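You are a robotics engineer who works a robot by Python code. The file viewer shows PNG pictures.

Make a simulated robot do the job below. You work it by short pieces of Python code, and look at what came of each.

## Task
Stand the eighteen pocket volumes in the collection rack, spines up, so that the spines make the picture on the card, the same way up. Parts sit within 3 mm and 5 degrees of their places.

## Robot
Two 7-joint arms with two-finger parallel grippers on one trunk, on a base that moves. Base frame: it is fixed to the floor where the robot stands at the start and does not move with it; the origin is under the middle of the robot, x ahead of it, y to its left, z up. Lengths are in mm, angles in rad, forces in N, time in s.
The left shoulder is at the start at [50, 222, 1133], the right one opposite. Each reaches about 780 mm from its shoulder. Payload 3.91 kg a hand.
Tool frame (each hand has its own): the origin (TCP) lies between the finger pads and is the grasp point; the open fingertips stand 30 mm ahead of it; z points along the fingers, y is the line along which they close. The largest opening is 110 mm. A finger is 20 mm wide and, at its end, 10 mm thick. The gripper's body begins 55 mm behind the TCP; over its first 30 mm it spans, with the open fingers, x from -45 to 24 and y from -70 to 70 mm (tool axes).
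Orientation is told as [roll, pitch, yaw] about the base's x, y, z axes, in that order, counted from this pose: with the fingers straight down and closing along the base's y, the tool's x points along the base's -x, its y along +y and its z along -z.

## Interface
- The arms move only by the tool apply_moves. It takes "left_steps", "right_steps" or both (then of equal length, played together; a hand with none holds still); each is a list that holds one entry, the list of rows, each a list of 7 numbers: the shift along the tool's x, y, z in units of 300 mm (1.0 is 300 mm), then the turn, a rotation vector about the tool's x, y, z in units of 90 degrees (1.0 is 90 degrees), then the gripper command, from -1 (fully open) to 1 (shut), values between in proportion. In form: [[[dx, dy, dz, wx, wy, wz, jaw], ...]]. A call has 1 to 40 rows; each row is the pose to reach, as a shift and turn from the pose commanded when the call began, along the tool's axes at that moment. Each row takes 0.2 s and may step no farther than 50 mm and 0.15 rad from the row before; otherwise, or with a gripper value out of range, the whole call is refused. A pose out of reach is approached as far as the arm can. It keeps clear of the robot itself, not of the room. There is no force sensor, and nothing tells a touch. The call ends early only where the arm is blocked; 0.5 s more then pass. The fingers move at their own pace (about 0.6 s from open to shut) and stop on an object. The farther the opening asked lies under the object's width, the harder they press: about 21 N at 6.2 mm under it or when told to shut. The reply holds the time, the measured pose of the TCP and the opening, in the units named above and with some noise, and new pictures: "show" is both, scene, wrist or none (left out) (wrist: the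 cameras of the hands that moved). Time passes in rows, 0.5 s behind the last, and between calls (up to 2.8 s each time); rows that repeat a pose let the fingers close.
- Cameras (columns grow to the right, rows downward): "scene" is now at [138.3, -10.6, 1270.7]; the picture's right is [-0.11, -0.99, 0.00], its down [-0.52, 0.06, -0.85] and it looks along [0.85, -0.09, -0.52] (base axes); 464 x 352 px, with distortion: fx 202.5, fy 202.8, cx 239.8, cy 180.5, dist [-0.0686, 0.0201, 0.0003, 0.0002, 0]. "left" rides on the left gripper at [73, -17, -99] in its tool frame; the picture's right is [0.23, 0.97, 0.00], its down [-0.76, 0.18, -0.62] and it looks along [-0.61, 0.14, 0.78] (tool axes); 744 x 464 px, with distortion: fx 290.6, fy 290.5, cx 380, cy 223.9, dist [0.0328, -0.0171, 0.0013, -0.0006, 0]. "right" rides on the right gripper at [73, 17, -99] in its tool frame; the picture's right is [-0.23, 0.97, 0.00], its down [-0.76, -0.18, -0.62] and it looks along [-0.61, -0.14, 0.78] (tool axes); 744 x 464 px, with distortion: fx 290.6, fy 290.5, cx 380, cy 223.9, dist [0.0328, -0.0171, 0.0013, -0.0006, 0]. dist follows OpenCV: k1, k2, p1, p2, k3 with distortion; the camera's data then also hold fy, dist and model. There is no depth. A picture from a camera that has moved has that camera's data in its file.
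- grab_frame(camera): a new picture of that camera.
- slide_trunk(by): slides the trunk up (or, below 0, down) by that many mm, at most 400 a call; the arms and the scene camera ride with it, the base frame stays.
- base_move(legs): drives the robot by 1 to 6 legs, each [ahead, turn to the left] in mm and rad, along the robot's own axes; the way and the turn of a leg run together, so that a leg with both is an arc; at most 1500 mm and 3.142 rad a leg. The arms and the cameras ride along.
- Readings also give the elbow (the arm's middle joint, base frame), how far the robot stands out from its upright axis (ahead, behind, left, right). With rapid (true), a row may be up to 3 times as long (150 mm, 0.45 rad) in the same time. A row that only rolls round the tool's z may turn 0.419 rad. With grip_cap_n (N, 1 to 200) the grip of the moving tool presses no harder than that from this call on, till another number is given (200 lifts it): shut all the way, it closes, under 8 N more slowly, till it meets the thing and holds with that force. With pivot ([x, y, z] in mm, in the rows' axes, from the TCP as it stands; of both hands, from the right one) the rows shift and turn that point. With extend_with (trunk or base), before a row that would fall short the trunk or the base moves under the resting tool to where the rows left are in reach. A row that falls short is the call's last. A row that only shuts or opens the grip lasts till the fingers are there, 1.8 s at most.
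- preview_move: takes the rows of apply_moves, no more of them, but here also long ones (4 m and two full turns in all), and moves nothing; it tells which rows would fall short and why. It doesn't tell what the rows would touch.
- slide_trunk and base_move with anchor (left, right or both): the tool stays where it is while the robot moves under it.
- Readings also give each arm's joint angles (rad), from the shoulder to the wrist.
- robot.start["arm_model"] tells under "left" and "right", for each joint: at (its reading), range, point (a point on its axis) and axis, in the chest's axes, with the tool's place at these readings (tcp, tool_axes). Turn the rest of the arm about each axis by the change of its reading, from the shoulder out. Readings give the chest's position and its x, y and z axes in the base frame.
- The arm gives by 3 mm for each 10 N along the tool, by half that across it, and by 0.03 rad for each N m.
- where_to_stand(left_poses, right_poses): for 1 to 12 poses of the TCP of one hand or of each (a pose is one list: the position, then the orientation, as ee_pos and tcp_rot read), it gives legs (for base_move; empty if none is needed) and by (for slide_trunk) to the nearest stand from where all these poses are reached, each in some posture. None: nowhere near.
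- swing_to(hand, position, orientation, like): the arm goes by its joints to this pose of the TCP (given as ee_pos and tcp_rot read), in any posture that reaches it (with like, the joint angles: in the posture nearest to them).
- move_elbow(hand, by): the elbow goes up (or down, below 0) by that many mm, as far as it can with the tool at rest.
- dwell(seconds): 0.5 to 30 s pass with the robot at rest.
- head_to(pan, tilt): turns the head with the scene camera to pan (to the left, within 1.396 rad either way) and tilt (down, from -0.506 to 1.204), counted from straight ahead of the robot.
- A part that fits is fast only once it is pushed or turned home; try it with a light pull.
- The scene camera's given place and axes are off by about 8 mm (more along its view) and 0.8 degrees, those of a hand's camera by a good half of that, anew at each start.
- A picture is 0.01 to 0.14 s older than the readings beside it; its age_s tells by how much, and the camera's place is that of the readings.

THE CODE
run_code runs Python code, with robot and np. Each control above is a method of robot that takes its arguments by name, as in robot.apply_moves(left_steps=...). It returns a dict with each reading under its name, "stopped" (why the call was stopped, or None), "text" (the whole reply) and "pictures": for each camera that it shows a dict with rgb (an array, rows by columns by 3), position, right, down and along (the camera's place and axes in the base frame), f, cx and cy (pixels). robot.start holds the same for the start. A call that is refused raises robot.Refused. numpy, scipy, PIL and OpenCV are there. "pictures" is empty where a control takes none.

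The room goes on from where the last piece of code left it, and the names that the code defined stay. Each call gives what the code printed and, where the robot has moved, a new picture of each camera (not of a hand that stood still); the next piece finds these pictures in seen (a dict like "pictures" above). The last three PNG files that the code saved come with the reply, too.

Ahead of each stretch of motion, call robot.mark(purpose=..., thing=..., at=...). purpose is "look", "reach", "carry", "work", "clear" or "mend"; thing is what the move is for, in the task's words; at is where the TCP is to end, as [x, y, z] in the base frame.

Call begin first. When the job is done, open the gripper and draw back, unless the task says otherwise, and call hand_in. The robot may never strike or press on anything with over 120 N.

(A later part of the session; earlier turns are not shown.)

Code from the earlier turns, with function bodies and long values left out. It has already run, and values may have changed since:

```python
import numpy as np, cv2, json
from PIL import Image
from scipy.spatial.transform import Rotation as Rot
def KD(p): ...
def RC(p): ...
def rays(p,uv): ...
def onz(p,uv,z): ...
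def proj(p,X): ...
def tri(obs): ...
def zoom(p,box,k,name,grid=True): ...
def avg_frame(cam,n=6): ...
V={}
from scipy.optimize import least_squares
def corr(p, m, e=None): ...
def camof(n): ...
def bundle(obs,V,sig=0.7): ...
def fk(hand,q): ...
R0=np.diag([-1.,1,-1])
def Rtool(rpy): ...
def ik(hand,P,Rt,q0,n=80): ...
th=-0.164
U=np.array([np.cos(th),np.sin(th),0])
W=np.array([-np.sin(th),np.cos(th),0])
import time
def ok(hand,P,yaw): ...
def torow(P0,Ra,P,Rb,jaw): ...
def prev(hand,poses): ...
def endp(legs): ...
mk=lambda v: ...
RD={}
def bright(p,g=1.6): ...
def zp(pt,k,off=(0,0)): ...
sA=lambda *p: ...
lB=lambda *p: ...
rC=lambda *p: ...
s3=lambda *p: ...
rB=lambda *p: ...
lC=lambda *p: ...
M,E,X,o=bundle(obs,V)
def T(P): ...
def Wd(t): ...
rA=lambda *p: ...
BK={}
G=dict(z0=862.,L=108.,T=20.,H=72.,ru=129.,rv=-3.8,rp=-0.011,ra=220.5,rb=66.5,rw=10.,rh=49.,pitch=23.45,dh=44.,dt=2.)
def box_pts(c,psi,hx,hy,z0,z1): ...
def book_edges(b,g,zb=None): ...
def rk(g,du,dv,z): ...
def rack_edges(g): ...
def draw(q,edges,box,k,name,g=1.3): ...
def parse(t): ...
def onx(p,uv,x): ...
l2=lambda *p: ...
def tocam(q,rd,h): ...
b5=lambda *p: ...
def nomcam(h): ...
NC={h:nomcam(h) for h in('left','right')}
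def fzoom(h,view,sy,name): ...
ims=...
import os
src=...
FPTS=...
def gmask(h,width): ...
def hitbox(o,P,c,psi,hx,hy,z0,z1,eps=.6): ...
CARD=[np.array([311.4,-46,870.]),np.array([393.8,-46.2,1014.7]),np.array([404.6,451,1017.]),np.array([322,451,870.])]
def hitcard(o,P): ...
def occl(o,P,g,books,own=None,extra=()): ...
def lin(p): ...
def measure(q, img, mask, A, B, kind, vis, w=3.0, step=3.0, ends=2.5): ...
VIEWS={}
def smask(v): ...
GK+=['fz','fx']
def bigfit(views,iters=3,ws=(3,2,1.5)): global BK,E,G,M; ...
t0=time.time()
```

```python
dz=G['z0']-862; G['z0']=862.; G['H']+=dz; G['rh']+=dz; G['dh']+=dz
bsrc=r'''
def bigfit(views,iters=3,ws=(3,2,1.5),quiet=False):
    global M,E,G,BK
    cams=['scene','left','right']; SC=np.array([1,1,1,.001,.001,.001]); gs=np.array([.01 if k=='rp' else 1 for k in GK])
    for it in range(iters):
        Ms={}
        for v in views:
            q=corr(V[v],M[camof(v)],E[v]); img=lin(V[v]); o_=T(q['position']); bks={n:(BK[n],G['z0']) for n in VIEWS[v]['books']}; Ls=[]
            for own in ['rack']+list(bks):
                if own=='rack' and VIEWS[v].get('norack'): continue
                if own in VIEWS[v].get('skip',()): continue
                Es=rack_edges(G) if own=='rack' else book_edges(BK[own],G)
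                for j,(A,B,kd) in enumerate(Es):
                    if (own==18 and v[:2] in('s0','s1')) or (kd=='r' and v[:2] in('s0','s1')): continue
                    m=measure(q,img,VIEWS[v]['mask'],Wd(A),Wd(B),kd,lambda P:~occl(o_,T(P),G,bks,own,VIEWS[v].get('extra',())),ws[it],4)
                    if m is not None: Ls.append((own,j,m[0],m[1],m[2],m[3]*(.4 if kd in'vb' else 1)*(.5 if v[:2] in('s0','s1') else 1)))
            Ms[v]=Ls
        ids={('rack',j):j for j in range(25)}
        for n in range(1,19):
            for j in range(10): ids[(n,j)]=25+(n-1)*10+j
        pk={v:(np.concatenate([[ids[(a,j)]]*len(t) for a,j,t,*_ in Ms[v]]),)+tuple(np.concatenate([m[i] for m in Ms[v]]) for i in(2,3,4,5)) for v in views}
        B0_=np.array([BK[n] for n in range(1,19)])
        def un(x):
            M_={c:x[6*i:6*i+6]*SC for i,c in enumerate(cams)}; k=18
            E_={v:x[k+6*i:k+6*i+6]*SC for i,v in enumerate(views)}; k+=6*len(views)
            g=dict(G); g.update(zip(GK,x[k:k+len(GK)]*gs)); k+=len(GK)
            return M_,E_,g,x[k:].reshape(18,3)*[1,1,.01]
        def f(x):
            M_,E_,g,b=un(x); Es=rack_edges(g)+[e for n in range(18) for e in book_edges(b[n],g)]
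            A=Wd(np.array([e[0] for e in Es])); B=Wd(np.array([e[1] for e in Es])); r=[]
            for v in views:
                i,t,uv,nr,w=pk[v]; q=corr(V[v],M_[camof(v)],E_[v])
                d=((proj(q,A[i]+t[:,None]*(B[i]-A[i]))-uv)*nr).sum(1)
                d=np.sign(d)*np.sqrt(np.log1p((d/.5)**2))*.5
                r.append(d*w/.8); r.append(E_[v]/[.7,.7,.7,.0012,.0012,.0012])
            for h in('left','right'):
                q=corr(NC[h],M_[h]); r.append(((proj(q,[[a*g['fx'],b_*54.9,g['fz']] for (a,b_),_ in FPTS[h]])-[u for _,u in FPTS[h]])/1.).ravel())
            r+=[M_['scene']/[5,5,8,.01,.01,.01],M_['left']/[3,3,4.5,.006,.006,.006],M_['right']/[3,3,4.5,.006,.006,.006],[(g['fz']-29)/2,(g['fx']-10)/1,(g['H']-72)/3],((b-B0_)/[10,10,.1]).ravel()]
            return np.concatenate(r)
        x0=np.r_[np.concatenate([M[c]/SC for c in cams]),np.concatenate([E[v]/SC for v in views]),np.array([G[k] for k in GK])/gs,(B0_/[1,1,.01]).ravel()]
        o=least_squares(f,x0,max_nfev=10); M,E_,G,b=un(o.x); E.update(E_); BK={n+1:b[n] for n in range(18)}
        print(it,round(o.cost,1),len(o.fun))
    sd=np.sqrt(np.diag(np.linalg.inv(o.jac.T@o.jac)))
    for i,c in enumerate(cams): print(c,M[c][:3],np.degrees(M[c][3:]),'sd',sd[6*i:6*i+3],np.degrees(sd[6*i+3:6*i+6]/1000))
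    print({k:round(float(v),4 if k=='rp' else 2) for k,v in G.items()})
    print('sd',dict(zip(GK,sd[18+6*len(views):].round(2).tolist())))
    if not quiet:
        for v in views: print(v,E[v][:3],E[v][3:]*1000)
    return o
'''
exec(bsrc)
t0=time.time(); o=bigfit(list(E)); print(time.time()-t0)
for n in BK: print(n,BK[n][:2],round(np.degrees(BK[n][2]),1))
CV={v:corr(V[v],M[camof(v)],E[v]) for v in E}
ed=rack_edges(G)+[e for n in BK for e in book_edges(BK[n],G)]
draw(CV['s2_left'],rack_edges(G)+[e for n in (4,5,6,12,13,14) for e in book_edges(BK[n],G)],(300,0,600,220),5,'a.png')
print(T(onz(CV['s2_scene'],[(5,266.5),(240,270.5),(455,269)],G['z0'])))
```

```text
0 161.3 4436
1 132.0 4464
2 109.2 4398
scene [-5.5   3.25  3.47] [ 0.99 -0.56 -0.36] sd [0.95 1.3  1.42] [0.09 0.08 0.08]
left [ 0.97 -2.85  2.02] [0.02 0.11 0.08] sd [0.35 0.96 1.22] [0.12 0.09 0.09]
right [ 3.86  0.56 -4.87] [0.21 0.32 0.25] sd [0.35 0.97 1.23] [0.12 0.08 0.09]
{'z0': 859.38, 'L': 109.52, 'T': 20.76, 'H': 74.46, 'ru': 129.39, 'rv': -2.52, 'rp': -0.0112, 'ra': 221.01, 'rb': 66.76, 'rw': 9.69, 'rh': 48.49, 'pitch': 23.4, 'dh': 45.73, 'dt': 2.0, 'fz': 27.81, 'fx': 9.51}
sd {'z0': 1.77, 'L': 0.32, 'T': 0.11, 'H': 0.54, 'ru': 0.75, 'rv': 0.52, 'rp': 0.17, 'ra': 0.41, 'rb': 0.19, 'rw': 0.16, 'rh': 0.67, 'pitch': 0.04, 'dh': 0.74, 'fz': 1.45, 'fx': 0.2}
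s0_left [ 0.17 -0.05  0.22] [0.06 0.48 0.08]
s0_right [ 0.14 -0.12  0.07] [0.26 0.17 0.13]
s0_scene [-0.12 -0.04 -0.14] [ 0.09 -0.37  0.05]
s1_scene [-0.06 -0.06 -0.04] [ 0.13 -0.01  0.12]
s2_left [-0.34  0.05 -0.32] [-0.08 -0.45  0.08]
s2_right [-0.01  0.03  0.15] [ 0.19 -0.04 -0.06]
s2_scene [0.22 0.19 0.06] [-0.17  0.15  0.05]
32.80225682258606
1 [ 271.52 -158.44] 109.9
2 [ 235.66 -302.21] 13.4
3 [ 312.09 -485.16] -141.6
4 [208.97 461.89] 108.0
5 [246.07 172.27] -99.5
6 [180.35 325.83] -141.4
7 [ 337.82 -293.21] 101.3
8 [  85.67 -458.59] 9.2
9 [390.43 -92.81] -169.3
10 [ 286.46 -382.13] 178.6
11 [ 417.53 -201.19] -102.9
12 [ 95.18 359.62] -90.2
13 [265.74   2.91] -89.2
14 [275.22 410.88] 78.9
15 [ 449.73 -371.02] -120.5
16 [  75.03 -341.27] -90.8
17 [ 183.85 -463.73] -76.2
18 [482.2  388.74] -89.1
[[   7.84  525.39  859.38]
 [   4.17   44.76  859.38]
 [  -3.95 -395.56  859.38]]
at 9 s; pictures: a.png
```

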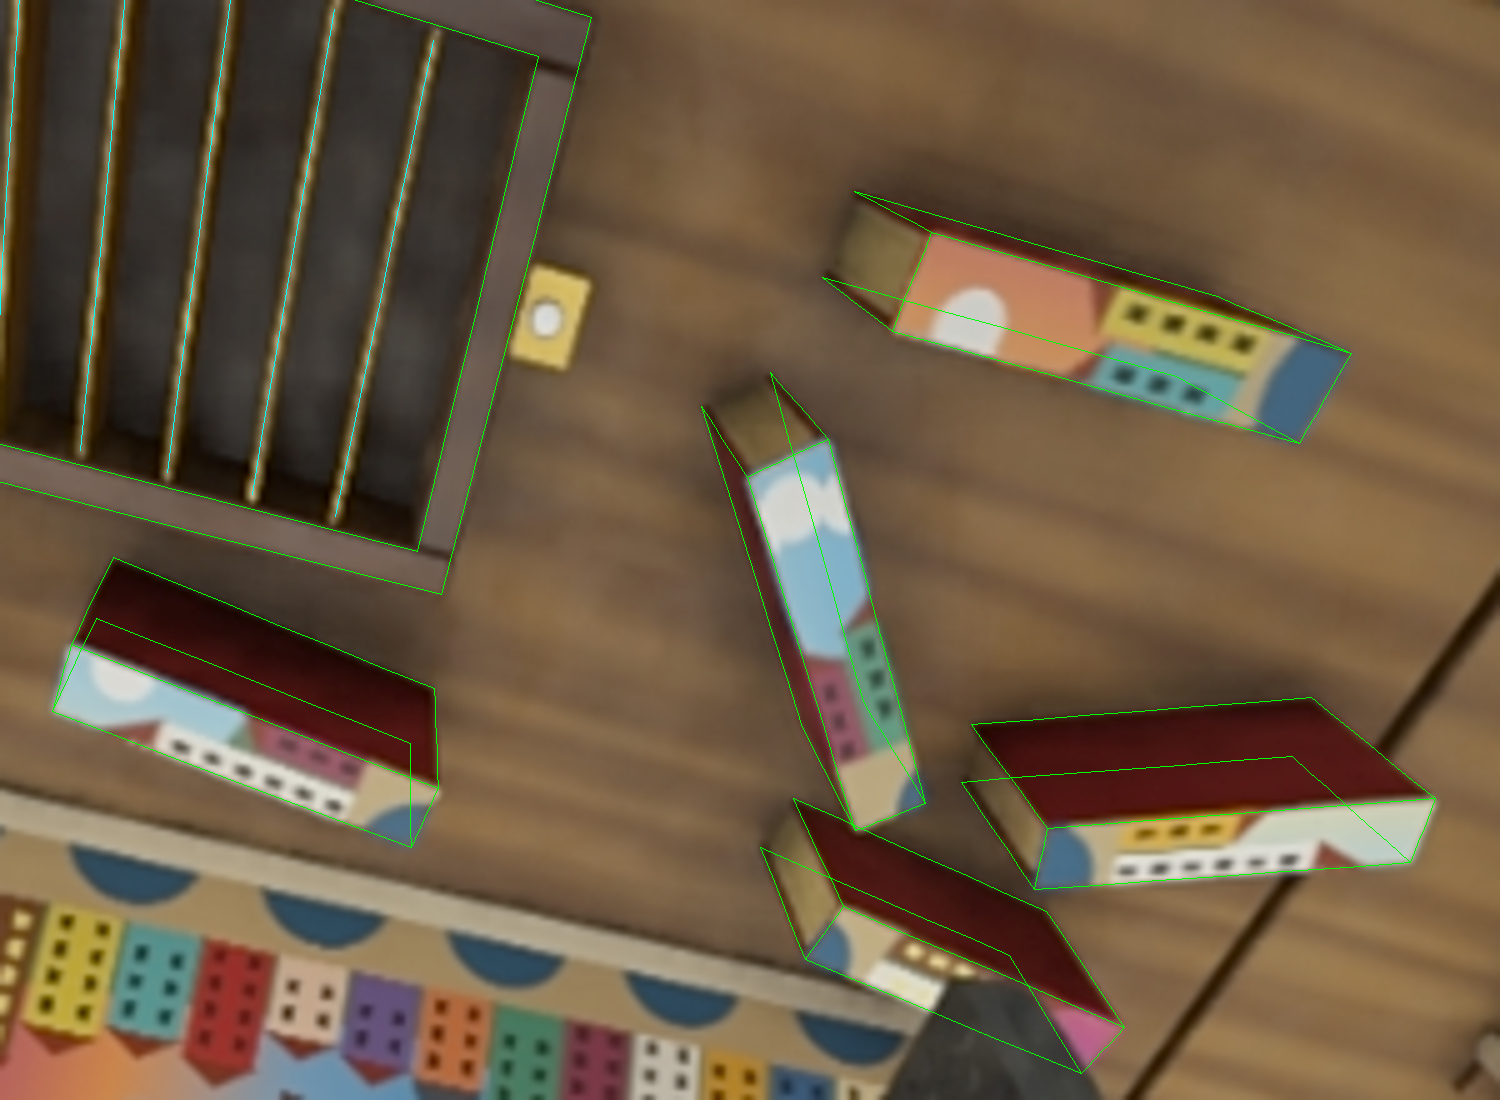

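```python
def onplane(q,uv,P0,n):
    d=rays(q,uv); o_=q['position']; return o_+d*(((P0-o_)@n)/(d@n))[:,None]
nb=np.cos(G['rp'])*U+np.sin(G['rp'])*W; Pb=Wd(rk(G,G['rb']-G['rw'],0,0))
print('floor',T(onplane(CV['s2_scene'],[(234,186.3),(246,186.5)],Pb,nb)), T(onplane(CV['s2_left'],[zp((370,492),5,(300,0)),zp((292,475),5,(300,0))],Pb,nb)))
robot.mark(purpose='reach',thing='the far pocket volumes (turn the base to bring them within reach)',at=[737,97,1232])
r=robot.base_move(legs=[[0,0.14]]); print(r['text']); RD['s3']=r
```

```text
floor [[187.13  57.28 872.62]
 [186.81  29.   871.93]] [[188.65 193.73 862.38]
 [188.39 169.93 865.91]]
clock: 9.9
left_ee_pos: [727.3, 359.8, 1230.4]
left_tcp_rot: [-0.001, -0.001, -0.027]
left_gripper_width: 109.8
left_joint angles: [2.269, 0.77, -1.534, 1.998, 2.26, -1.813, 1.326]
left_elbow: [652.5, 628.0, 1339.4]
right_ee_pos: [737.0, 95.6, 1232.3]
right_tcp_rot: [0.001, 0.0, -0.026]
right_gripper_width: 109.8
right_joint angles: [1.93, 0.578, -1.157, 1.904, -1.04, 2.011, -1.628]
right_elbow: [696.0, -160.2, 1292.2]
trunk travel left (down, up): [-434.0, 48.0]
robot x, y, heading: [415.4, 220.3, -0.02]
stands out: [370.0, 293.0, 474.0, 437.0]
chest position: [418.9, 217.7, 1193.3]
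chest axes: [[0.9997, -0.0263, 0.0], [0.0263, 0.9997, 0.0004], [0.0, -0.0004, 1.0]]
head pan, tilt: [0.0, 1.0]
at 10 s; pictures: scene, right, left
```

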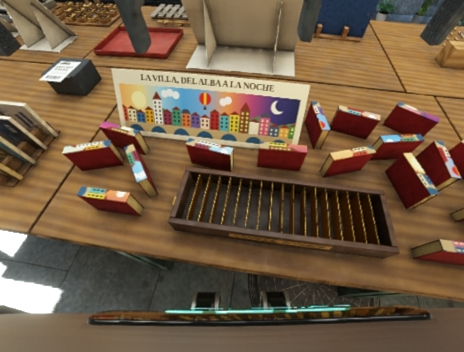

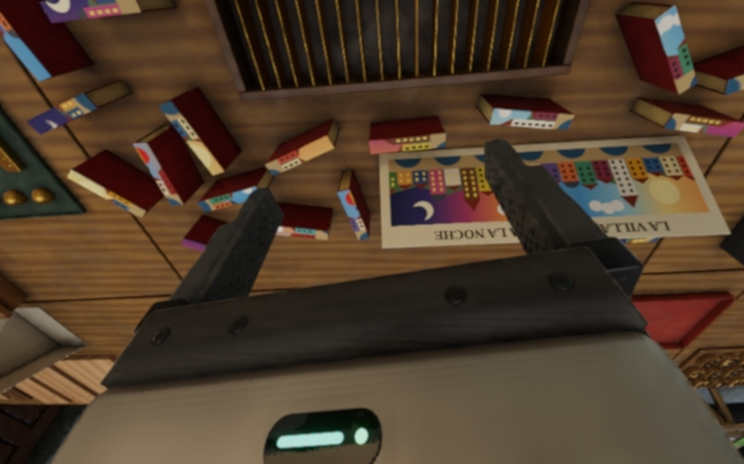

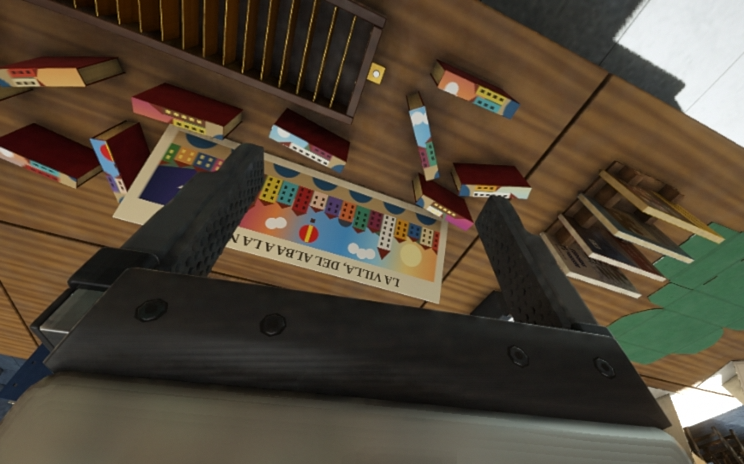

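```python
for c in('scene','left','right'):
    v='s3_'+c; V[v]=avg_frame(c,4); E[v]=np.zeros(6); VIEWS[v]=dict(books=list(range(1,19)),mask=None if c=='scene' else gmask(c,110))
o=bigfit(list(E),2,(2.5,1.5))
CV={v:corr(V[v],M[camof(v)],E[v]) for v in E}
msrc=r'''
def toolfromcam(p,h):
    Rn=RC(NC[h]); Rt=RC(p).T@Rn; return np.array(p['position'])-Rt@NC[h]['position'],Rt
def Rchi(chi,pitch=0.): return Rtool([0,pitch,chi+th])
ST={}   # hand -> dict(P (table frame), chi, pitch, w): the commanded pose
def jaw(w): return float(np.clip(1-w/55.,-1,1))
def smooth_path(wps,vmax=42.,acc=14.,wmax=.14,vend=None):
    # wps: rows [u,v,z,chi,pitch,width,blend]; corners are rounded by blend (mm)
    Wp=np.array(wps,float); sc=np.array([1,1,1,vmax/wmax,vmax/wmax,0]); Q=Wp[:,:6]
    keep=[0]+[i for i in range(1,len(Q)) if np.linalg.norm((Q[i]-Q[i-1])*sc)>1e-6]; 
    if len(keep)==1: return Q[-1:]
    Q=Q[keep]; bl=Wp[keep,6]; pts=[Q[0]]
    def seg(a,b):
        n=max(2,int(np.linalg.norm((b-a)*sc)/1.)); return [a+(b-a)*t for t in np.linspace(0,1,n)[1:]]
    for i in range(1,len(Q)-1):
        l1=np.linalg.norm((Q[i]-Q[i-1])[:3])+1e-9; l2=np.linalg.norm((Q[i+1]-Q[i])[:3])+1e-9
        a=Q[i]+(Q[i-1]-Q[i])*min(bl[i]/l1,.5 if i>1 else 1); b=Q[i]+(Q[i+1]-Q[i])*min(bl[i]/l2,.5 if i<len(Q)-2 else 1)
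        pts+=seg(pts[-1],a); pts+=[(1-t)**2*a+2*t*(1-t)*Q[i]+t*t*b for t in np.linspace(0,1,80)[1:]]
    pts+=seg(pts[-1],Q[-1]); P=np.array(pts); D=np.diff(P,axis=0)
    ds=np.maximum(np.linalg.norm(D[:,:3],axis=1),np.linalg.norm(D[:,3:5],axis=1)*vmax/wmax); k=ds>1e-7
    P=np.r_[P[:1],P[1:][k]]; D=D[k]; ds=ds[k]; S=np.r_[0,np.cumsum(ds)]
    tn=D[:,:3]/ds[:,None]; kap=np.r_[0,np.linalg.norm(np.diff(tn,axis=0),axis=1)/(.5*(ds[1:]+ds[:-1])),0]
    vl=np.minimum(vmax,np.maximum(10,np.sqrt(acc/(kap+1e-9))))
    if vend: vl=np.minimum(vl,np.where(S>S[-1]-vend[0],vend[1],1e9))
    vl[0]=vl[-1]=2.
    for i in range(1,len(S)): vl[i]=min(vl[i],np.sqrt(vl[i-1]**2+2*acc*ds[i-1]))
    for i in range(len(S)-2,-1,-1): vl[i]=min(vl[i],np.sqrt(vl[i+1]**2+2*acc*ds[i]))
    t=np.r_[0,np.cumsum(ds/(.5*(vl[1:]+vl[:-1])))]; n=int(np.ceil(t[-1])); tt=np.linspace(0,t[-1],n+1)[1:]
    return np.stack([np.interp(tt,t,P[:,j]) for j in range(6)],1)
def cur(h): s_=ST[h]; return [*s_['P'],s_['chi'],s_['pitch'],s_['w']]
def rows_of(h,path):
    s_=ST[h]; P0=Wd(s_['P']); Ra=Rchi(s_['chi'],s_['pitch']); rows=[]; pv=np.zeros(3)
    for p in path:
        row=torow(P0,Ra,Wd(p[:3]),Rchi(p[3],p[4]),jaw(p[5])); rv=np.array(row[3:6]); n=np.linalg.norm(rv)
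        if n>1 and rv@pv<0: rv=rv*(n-4)/n
        pv=rv; rows.append([float(x) for x in row[:3]+list(rv)+row[6:]])
    return rows
LOG=[]
def play(paths,show='wrist',**kw):
    n=max(len(p) for p in paths.values()); paths={h:np.r_[p,np.repeat(np.array(p)[-1:],n-len(p),0)] for h,p in paths.items()}
    for a in range(0,n,40):
        r=robot.apply_moves(**{h+'_steps':[rows_of(h,p[a:a+40])] for h,p in paths.items()},show=show if a+40>=n else 'none',**kw)
        for h,p in paths.items():
            e=p[a:a+40][-1]; ST[h]=dict(P=np.array(e[:3]),chi=e[3],pitch=e[4],w=e[5])
            dP=T(r[h+'_ee_pos'])-e[:3]; dR=Rot.from_matrix(Rtool(r[h+'_tcp_rot'])@Rchi(e[3],e[4]).T).as_rotvec()
            LOG.append((h,e.copy(),dP,dR,np.array(r[h+'_joint angles'])))
            print(h,'t',r['clock'],'rows',len(p[a:a+40]),'at',e[:3].round(1),'chi',round(np.degrees(e[3]),1),'err',dP.round(1),(dR*1000).round(0),'w',r[h+'_gripper_width'],'elbow',T(r[h+'_elbow']).round(0),'q',np.array(r[h+'_joint angles']))
            if r['stopped'] or np.linalg.norm(dP)>6 or 'short' in r['text']:
                print(r['text']); raise RuntimeError('move did not end as planned')
    return r
def pv(h,path):
    idx=np.unique(np.linspace(0,len(path)-1,min(40,len(path))).round().astype(int))
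    return robot.preview_move(**{h+'_steps':[rows_of(h,np.array(path)[idx])]})['text']
'''
exec(msrc)
for h in('left','right'):
    Pc,Rc=toolfromcam(V['s3_'+h],h); ch=np.array(r['chest position']); Ax=np.array(r['chest axes']).T
    pf,Rf,_,_=fk(h,r[h+'_joint angles'])
    print(h,T(Pc),T(r[h+'_ee_pos']),T(ch+Ax@pf),Rot.from_matrix(Rc@R0).as_euler('xyz')*1000,Rot.from_matrix(Ax@Rf@R0).as_euler('xyz')*1000)
    ST[h]=dict(P=T((Pc+np.array(r[h+'_ee_pos'])+ch+Ax@pf)/3),chi=-.0263-th,pitch=0.,w=110.)
print(ST)
```

```text
0 268.0 7507
1 204.6 7420
scene [-6.4   3.33  3.74] [ 0.98 -0.57 -0.36] sd [0.74 1.12 1.34] [0.08 0.07 0.08]
left [ 0.95 -2.8   1.94] [0.02 0.08 0.07] sd [0.32 0.94 1.2 ] [0.09 0.08 0.08]
right [ 3.78  0.78 -4.98] [0.16 0.31 0.32] sd [0.31 0.94 1.21] [0.1  0.07 0.08]
{'z0': 858.96, 'L': 109.55, 'T': 20.79, 'H': 74.52, 'ru': 129.5, 'rv': -1.78, 'rp': -0.0112, 'ra': 220.98, 'rb': 66.75, 'rw': 9.62, 'rh': 48.61, 'pitch': 23.4, 'dh': 45.93, 'dt': 2.0, 'fz': 27.71, 'fx': 9.51}
sd {'z0': 1.66, 'L': 0.24, 'T': 0.08, 'H': 0.43, 'ru': 0.61, 'rv': 0.41, 'rp': 0.15, 'ra': 0.35, 'rb': 0.15, 'rw': 0.11, 'rh': 0.54, 'pitch': 0.04, 'dh': 0.58, 'fz': 1.44, 'fx': 0.2}
s0_left [0.18 0.05 0.12] [-0.12  0.39 -0.07]
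s0_right [ 0.28 -0.03  0.05] [0.08 0.32 0.25]
s0_scene [-0.16 -0.06 -0.18] [ 0.12 -0.47  0.07]
s1_scene [-0.07 -0.1  -0.03] [ 0.15 -0.05  0.19]
s2_left [-0.2   0.63 -0.57] [ 0.01 -0.38  0.11]
s2_right [ 0.4   0.82 -0.17] [0.01 0.49 1.02]
s2_scene [0.21 0.13 0.07] [-0.12  0.09  0.  ]
s3_scene [ 0.07  0.13 -0.  ] [-0.13  0.2  -0.03]
s3_left [-0.13 -0.22  0.35] [-0.1  -0.02 -0.  ]
s3_right [-0.58 -1.35  0.36] [ 0.66 -0.74 -1.19]
left [ 114.28  232.49 1230.35] [ 115.02  231.69 1230.4 ] [ 116.35  232.02 1232.04] [ -0.57   0.51 -25.  ] [ -1.13  -0.22 -25.9 ]
right [ 167.25  -25.78 1231.69] [ 167.72  -27.38 1232.3 ] [ 168.79  -28.3  1233.69] [  0.98  -1.47 -27.92] [ -0.2   -0.96 -27.46]
{'left': {'P': array([ 115.21,  232.06, 1230.93]), 'chi': 0.13770000000000002, 'pitch': 0.0, 'w': 110.0}, 'right': {'P': array([ 167.92,  -27.15, 1232.56]), 'chi': 0.13770000000000002, 'pitch': 0.0, 'w': 110.0}}
at 10 s; pictures: none, as the robot has not moved
```

```python
ZT=lambda:G['z0']+G['H']
def wrapto(a,c): return c+(a-c+np.pi)%(2*np.pi)-np.pi
h='left'; b=BK[5]; chi=b[2]
path=smooth_path([cur(h)+[0],[b[0],b[1],1075,chi,0,40,60],[b[0],b[1],ZT()+55,chi,0,38,0]])
print(len(path),pv(h,path))
robot.mark(purpose='reach',thing='pocket volume 5 (white tower and maroon house)',at=list(Wd([b[0],b[1],ZT()+12])))
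r=play({h:path})
```

```text
18 every row is in reach
left t 13.9 rows 18 at [246.2 172.9 988.5] chi -99.5 err [ 1.5  0.  -1.2] [ 1. -3. -0.] w 38.3 elbow [ 107.  424. 1198.] q [ 1.59  0.48 -1.65  1.75  1.58 -1.5  -0.6 ]
at 14 s; pictures: scene, left
```

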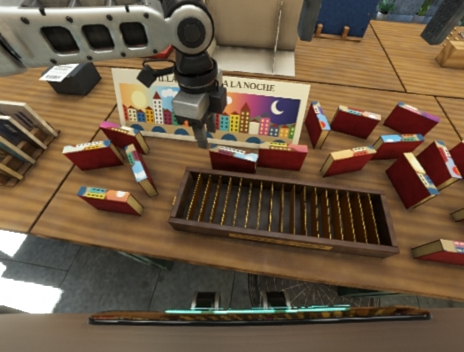

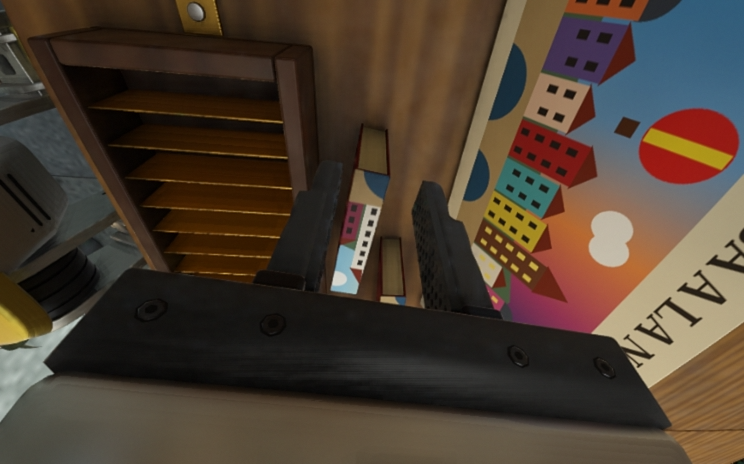

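```python
vsrc=r'''
def fusedview(h,r,p=None):
    # picture with its pose set to the mean of the picture's and the reading's
    p=dict(r['pictures'][h] if p is None else p); Pc,Rc=toolfromcam(p,h); Pr=np.array(r[h+'_ee_pos']); Rr=Rtool(r[h+'_tcp_rot'])
    P=(Pc+Pr)/2; Rt=Rot.from_matrix([Rc,Rr]).mean().as_matrix(); p['position']=P+Rt@NC[h]['position']
    for k in('right','down','along'): p[k]=Rt@NC[h][k]
    p.pop('lin',None); return p
def toolof(q,h):
    qn=corr(NC[h],M[h]); Rt=RC(q).T@RC(qn); return np.array(q['position'])-Rt@qn['position'],Rt
def fitview(p,h,mask,bks,ws=(6,3,2),use_rack=True,extra=(),skip=(),sig=(1.2,.002),kinds='er'):
    e=np.zeros(6); img=lin(p); SC=np.array([1,1,1,.001,.001,.001])
    for w in ws:
        q=corr(p,M[h],e); o_=T(q['position']); Ps=[];UV=[];NR=[];WW=[]
        for own in(['rack'] if use_rack else [])+[n for n in bks if n not in skip]:
            Es=rack_edges(G) if own=='rack' else book_edges(bks[own][0],G,bks[own][1])
            for A,B,kd in Es:
                if kd not in kinds: continue
                nseg=4 if np.linalg.norm(A-B)>200 else 1
                for k in range(nseg):
                    A2,B2=Wd(A+(B-A)*k/nseg),Wd(A+(B-A)*(k+1)/nseg)
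                    m=measure(q,img,mask,A2,B2,kd,lambda P:~occl(o_,T(P),G,bks,own,extra),w,5)
                    if m is not None: Ps.append(A2+m[0][:,None]*(B2-A2)); UV.append(m[1]); NR.append(m[2]); WW.append(m[3])
        Ps,UV,NR,WW=map(np.concatenate,(Ps,UV,NR,WW)); c=max(.5,w/4)
        def f(x):
            d=((proj(corr(p,M[h],x*SC),Ps)-UV)*NR).sum(1); d=np.sign(d)*np.sqrt(np.log1p((d/c)**2))*c
            return np.r_[d*WW/1.2,x*SC/([sig[0]]*3+[sig[1]]*3)]
        o=least_squares(f,e/SC); e=o.x*SC
    d=((proj(corr(p,M[h],e),Ps)-UV)*NR).sum(1)
    return e,len(d),float(np.median(np.abs(d)))
'''
exec(vsrc)
p=fusedview('left',r); mk_=gmask('left',38.3); bks={n:(BK[n],G['z0']) for n in BK}
e,n,med=fitview(p,'left',mk_,bks); print(e[:3],e[3:]*1000,n,med)
q=corr(p,M['left'],e); P,Rt=toolof(q,'left'); print(T(P),Rot.from_matrix(Rt@Rchi(ST['left']['chi']).T).as_rotvec()*1000)
draw(q,rack_edges(G)+[x for n in (5,13) for x in book_edges(BK[n],G)],(0,0,480,330),3,'a.png',1.6)
V['h5_left']=p; E['h5_left']=e; VIEWS['h5_left']=dict(books=list(range(1,19)),mask=mk_)
zoom(bright(p,1.8),(300,110,460,310),5,'b.png')
```

```text
[1.62 1.16 0.1 ] [-1.1   0.63  0.75] 362 0.19926292103113746
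[248.39 174.7  986.54] [ 3.26 -2.45  0.65]
at 14 s; pictures: a.png, b.png
```

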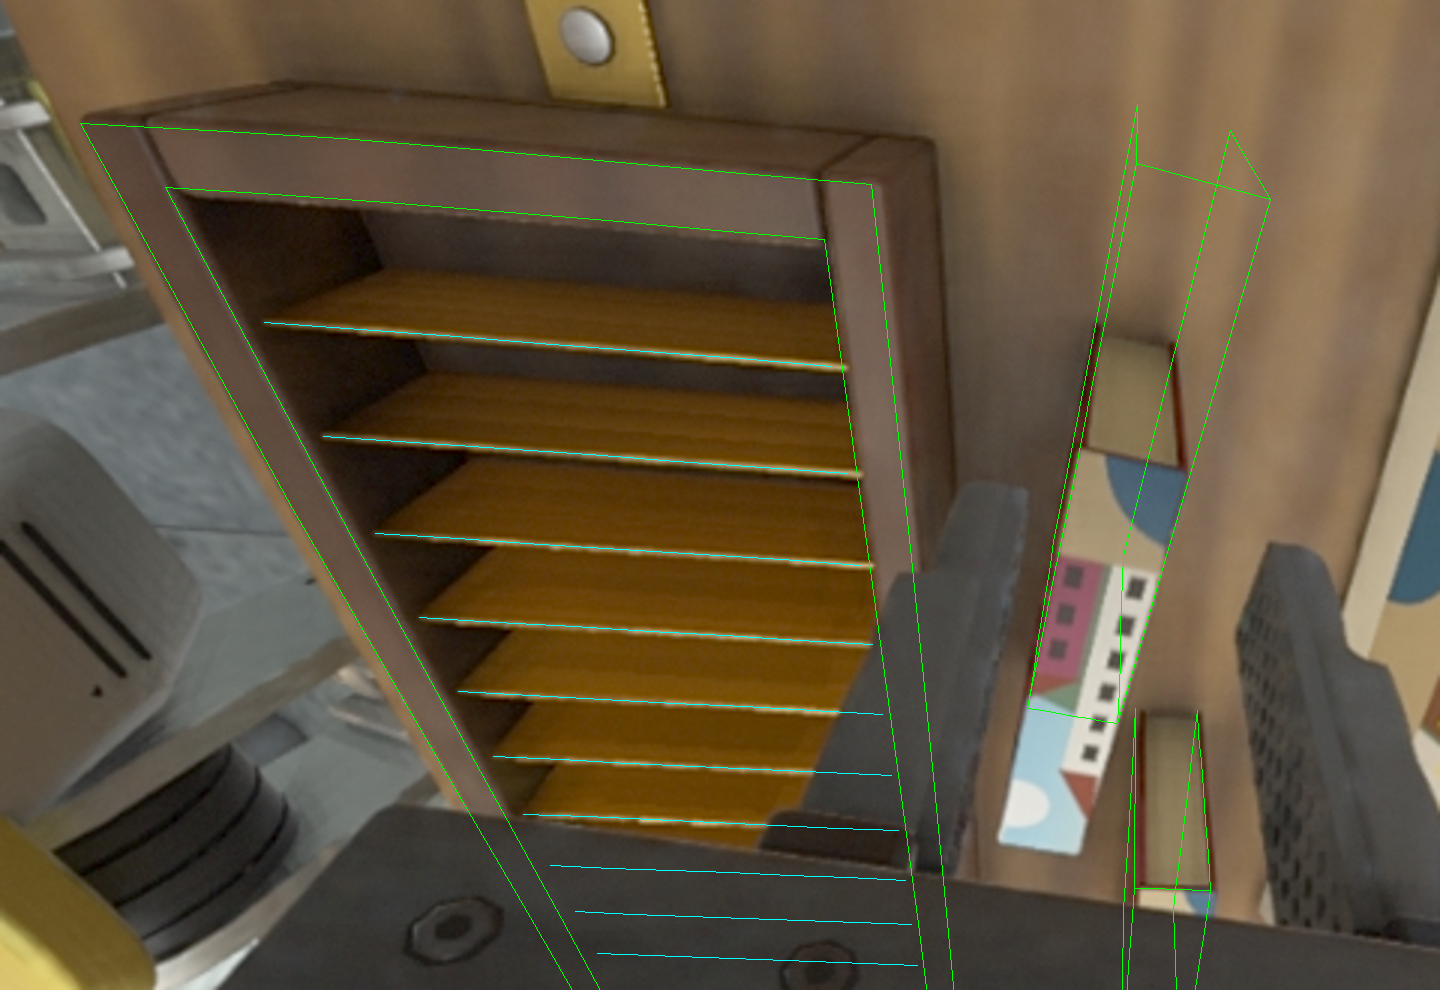

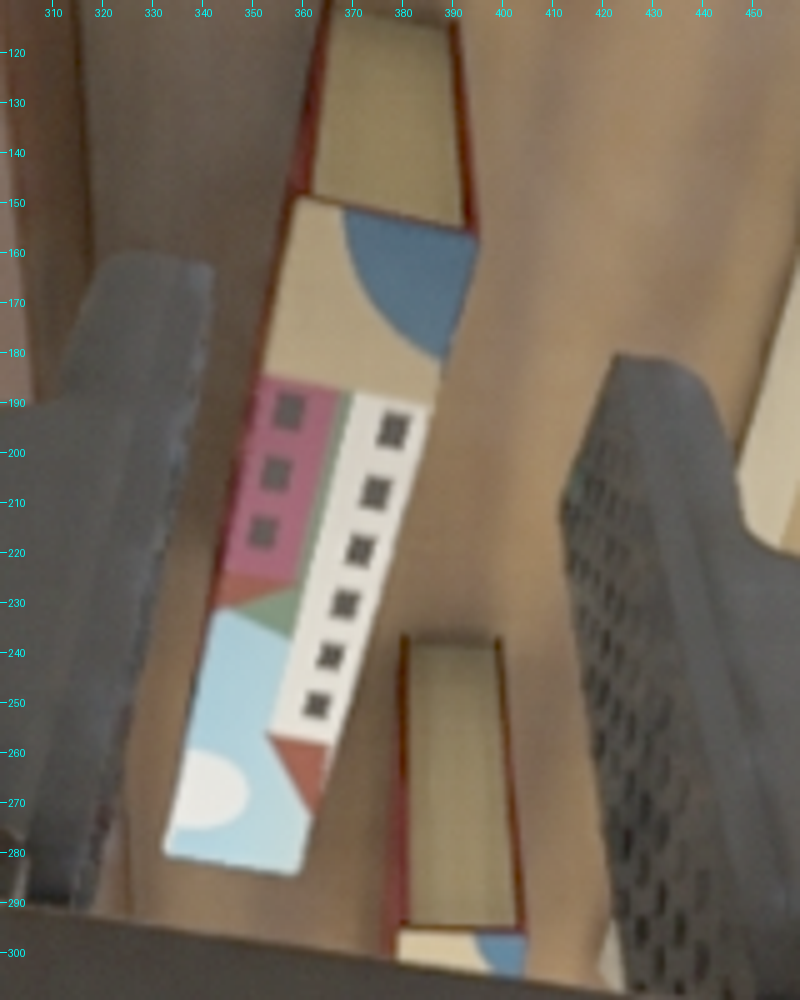

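```python
ps=[robot.grab_frame(camera='left')['pictures']['left'] for _ in range(4)]
ps=[seen['left']]+ps
Image.fromarray(np.hstack([bright(x,1.6)[90:320,310:430] for x in [p]+ps])).resize((1440,460),Image.BICUBIC).save('a.png')
sn=avg_frame('scene',3)
qs=corr(sn,M['scene'],E['s3_scene'])
draw(qs,rack_edges(G)+[x for n in BK for x in book_edges(BK[n],G)[:4]],(40,60,464,280),3.5,'b.png',1.2)
```

```text
at 14 s; pictures: a.png, b.png
```

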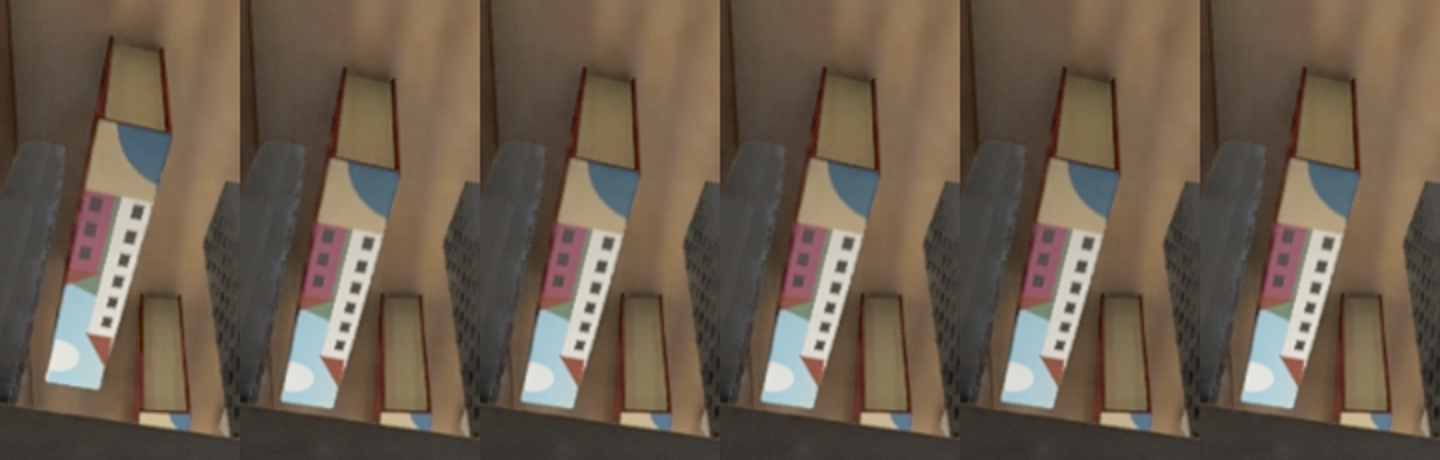

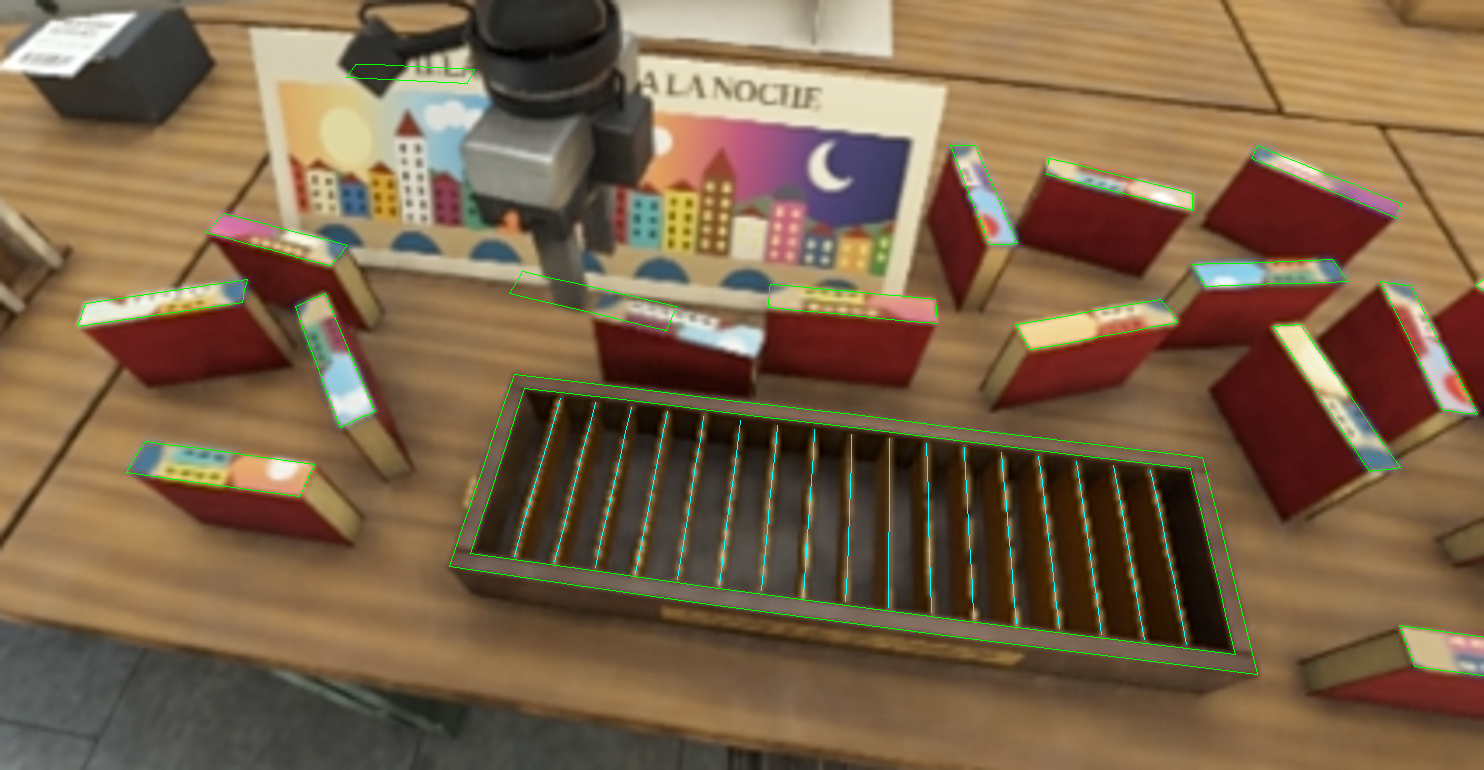

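```python
fsrc=r'''
def fitbook(q,p,mask,n,bks,b0=None,ws=(5,3,2),freez=False,extra=(),kinds='ev'):
    b=np.array(bks[n][0] if b0 is None else b0,float); zb=bks[n][1]; img=lin(p); o_=T(q['position']); x=np.r_[b[:2],b[2]*100,zb]; x00=x.copy()
    for w in ws:
        bb=dict(bks); bb[n]=(x[:3]*[1,1,.01],x[3]); Ms=[]
        for j,(A,B,kd) in enumerate(book_edges(bb[n][0],G,x[3])):
            if kd not in kinds: continue
            m=measure(q,img,mask,Wd(A),Wd(B),kd,lambda P:~occl(o_,T(P),G,bb,n,extra),w,2 if j in(0,2) else 4)
            if m is not None: Ms.append((j,m,1. if kd=='e' else .3))
        if not Ms: return None
        def res(x):
            Es=book_edges(x[:3]*[1,1,.01],G,x[3])
            return [((proj(q,Wd(Es[j][0]+m[0][:,None]*(Es[j][1]-Es[j][0])))-m[1])*m[2]).sum(1) for j,m,_ in Ms]
        c=max(.5,w/4); ww=np.concatenate([m[3]*k for _,m,k in Ms])
        def f(x):
            d=np.concatenate(res(x)); return np.r_[np.sign(d)*np.sqrt(np.log1p((d/c)**2))*c*ww,(x-x00)/[10,10,10,10 if freez else .01]]
        x=least_squares(f,x).x
    return x[:3]*[1,1,.01],x[3],{j:(int((np.abs(d)<1.2).sum()),round(float(np.median(d)),2)) for (j,_,_),d in zip(Ms,res(x)) if j<4}
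'''
exec(fsrc)
p=fusedview('left',r,avg_frame('left',4)); bks={n:(BK[n],G['z0']) for n in BK}
t=T(onz(q,[(371,172),(341,292)],ZT())); d=t[1]-t[0]; print(t,np.linalg.norm(d))
BK5_old=BK[5].copy(); BK[5]=np.array([*t.mean(0)[:2],np.arctan2(d[1],d[0])]); bks[5]=(BK[5],G['z0'])
e,n,med=fitview(p,'left',mk_,bks,skip=(5,)); q=corr(p,M['left'],e); print(e[:3],e[3:]*1000,n,med)
print(fitbook(q,p,mk_,5,bks,freez=True)); b,_,sup=fitbook(q,p,mk_,5,bks); print(b,np.degrees(b[2]),sup)
BK[5]=b
for v in VIEWS:
    if v[0]=='s': VIEWS[v]['books']=[k for k in VIEWS[v]['books'] if k!=5]
V['h5_left']=p; E['h5_left']=e
o=bigfit([v for v in E if v[:2] not in('s0','s1')]+['s0_left','s0_right'],2,(2.5,1.5))
q=corr(p,M['left'],E['h5_left']); P,Rt=toolof(q,'left'); print(T(P),Rot.from_matrix(Rt@Rchi(ST['left']['chi']).T).as_rotvec()*1000,BK[5])
draw(q,rack_edges(G)+[x for n in (5,13) for x in book_edges(BK[n],G)],(0,0,480,330),3,'a.png',1.6)
```

```text
[[244.32 169.87 933.48]
 [225.21  60.86 933.48]] 110.68020402622552
[-0.02  1.23 -0.98] [ 0.75  1.23 -0.25] 342 0.21061839970452506
(array([234.79, 115.42,  -1.74]), np.float64(856.7719407071635), {1: (28, -0.0), 2: (10, 0.0), 3: (27, 0.03)})
[234.8  116.6   -1.74] -99.51481897447748 {1: (28, -0.22), 2: (10, 0.0), 3: (26, -0.26)}
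0 251.2 6828
1 200.2 6673
scene [-6.32  3.48  4.04] [ 0.92 -0.57 -0.39] sd [0.75 1.16 1.48] [0.09 0.08 0.09]
left [ 0.83 -3.24  2.09] [0.07 0.07 0.04] sd [0.31 1.   1.29] [0.08 0.08 0.08]
right [ 3.82  0.41 -4.78] [0.2  0.33 0.3 ] sd [0.32 1.01 1.3 ] [0.09 0.07 0.08]
{'z0': 858.86, 'L': 109.52, 'T': 20.71, 'H': 74.49, 'ru': 129.51, 'rv': -1.93, 'rp': -0.0117, 'ra': 220.86, 'rb': 66.88, 'rw': 9.78, 'rh': 48.98, 'pitch': 23.38, 'dh': 46.12, 'dt': 2.0, 'fz': 28.12, 'fx': 9.52}
sd {'z0': 1.78, 'L': 0.25, 'T': 0.08, 'H': 0.44, 'ru': 0.49, 'rv': 0.37, 'rp': 0.16, 'ra': 0.33, 'rb': 0.14, 'rw': 0.1, 'rh': 0.55, 'pitch': 0.03, 'dh': 0.57, 'fz': 1.55, 'fx': 0.2}
s2_left [-0.13  0.36 -0.47] [ 0.36 -0.44  0.22]
s2_right [ 0.32  0.76 -0.11] [-0.02  0.53  1.07]
s2_scene [0.05 0.08 0.  ] [-0.03 -0.14  0.12]
s3_scene [-0.08  0.04 -0.06] [ 0.07 -0.09  0.03]
s3_left [-0.06 -0.55  0.45] [ 0.25 -0.    0.03]
s3_right [-0.64 -1.41  0.39] [ 0.78 -0.72 -1.12]
h5_left [ 0.05  0.71 -0.39] [-0.07  0.58  0.04]
s0_left [0.2  0.02 0.18] [-0.03  0.46 -0.03]
s0_right [0.28 0.02 0.  ] [0.04 0.26 0.2 ]
[246.77 173.86 986.14] [ 2.13 -2.39  1.24] [234.72 116.16  -1.74]
at 14 s; pictures: a.png
```

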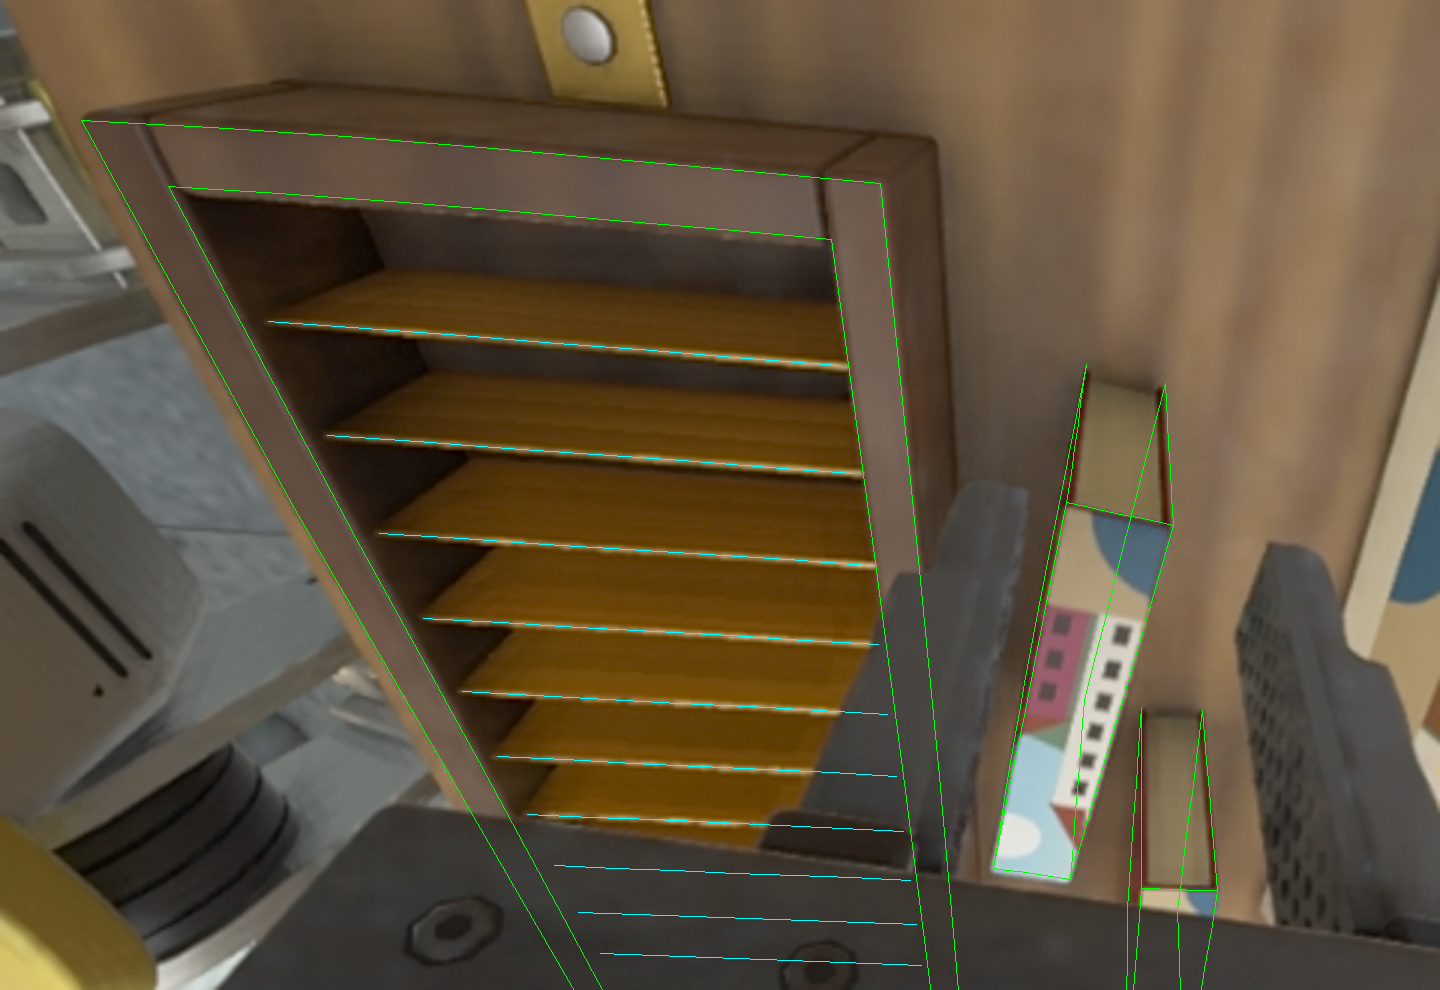

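```python
zoom(bright(p,2.0),(10,20,170,160),7,'a.png')
zoom(bright(p,2.0),(200,30,340,200),7,'b.png')
bks={n:(BK[n],G['z0']) for n in BK}
e,n,med=fitview(p,'left',mk_,bks,ws=(6,4,3,2),sig=(3,.004)); q=corr(p,M['left'],e); P,Rt=toolof(q,'left'); print(e[:3],e[3:]*1000,n,med,T(P))
```

```text
[-0.4   1.   -0.22] [ 0.86  2.49 -0.96] 382 0.139128550098927 [246.54 174.02 986.36]
at 14 s; pictures: a.png, b.png
```

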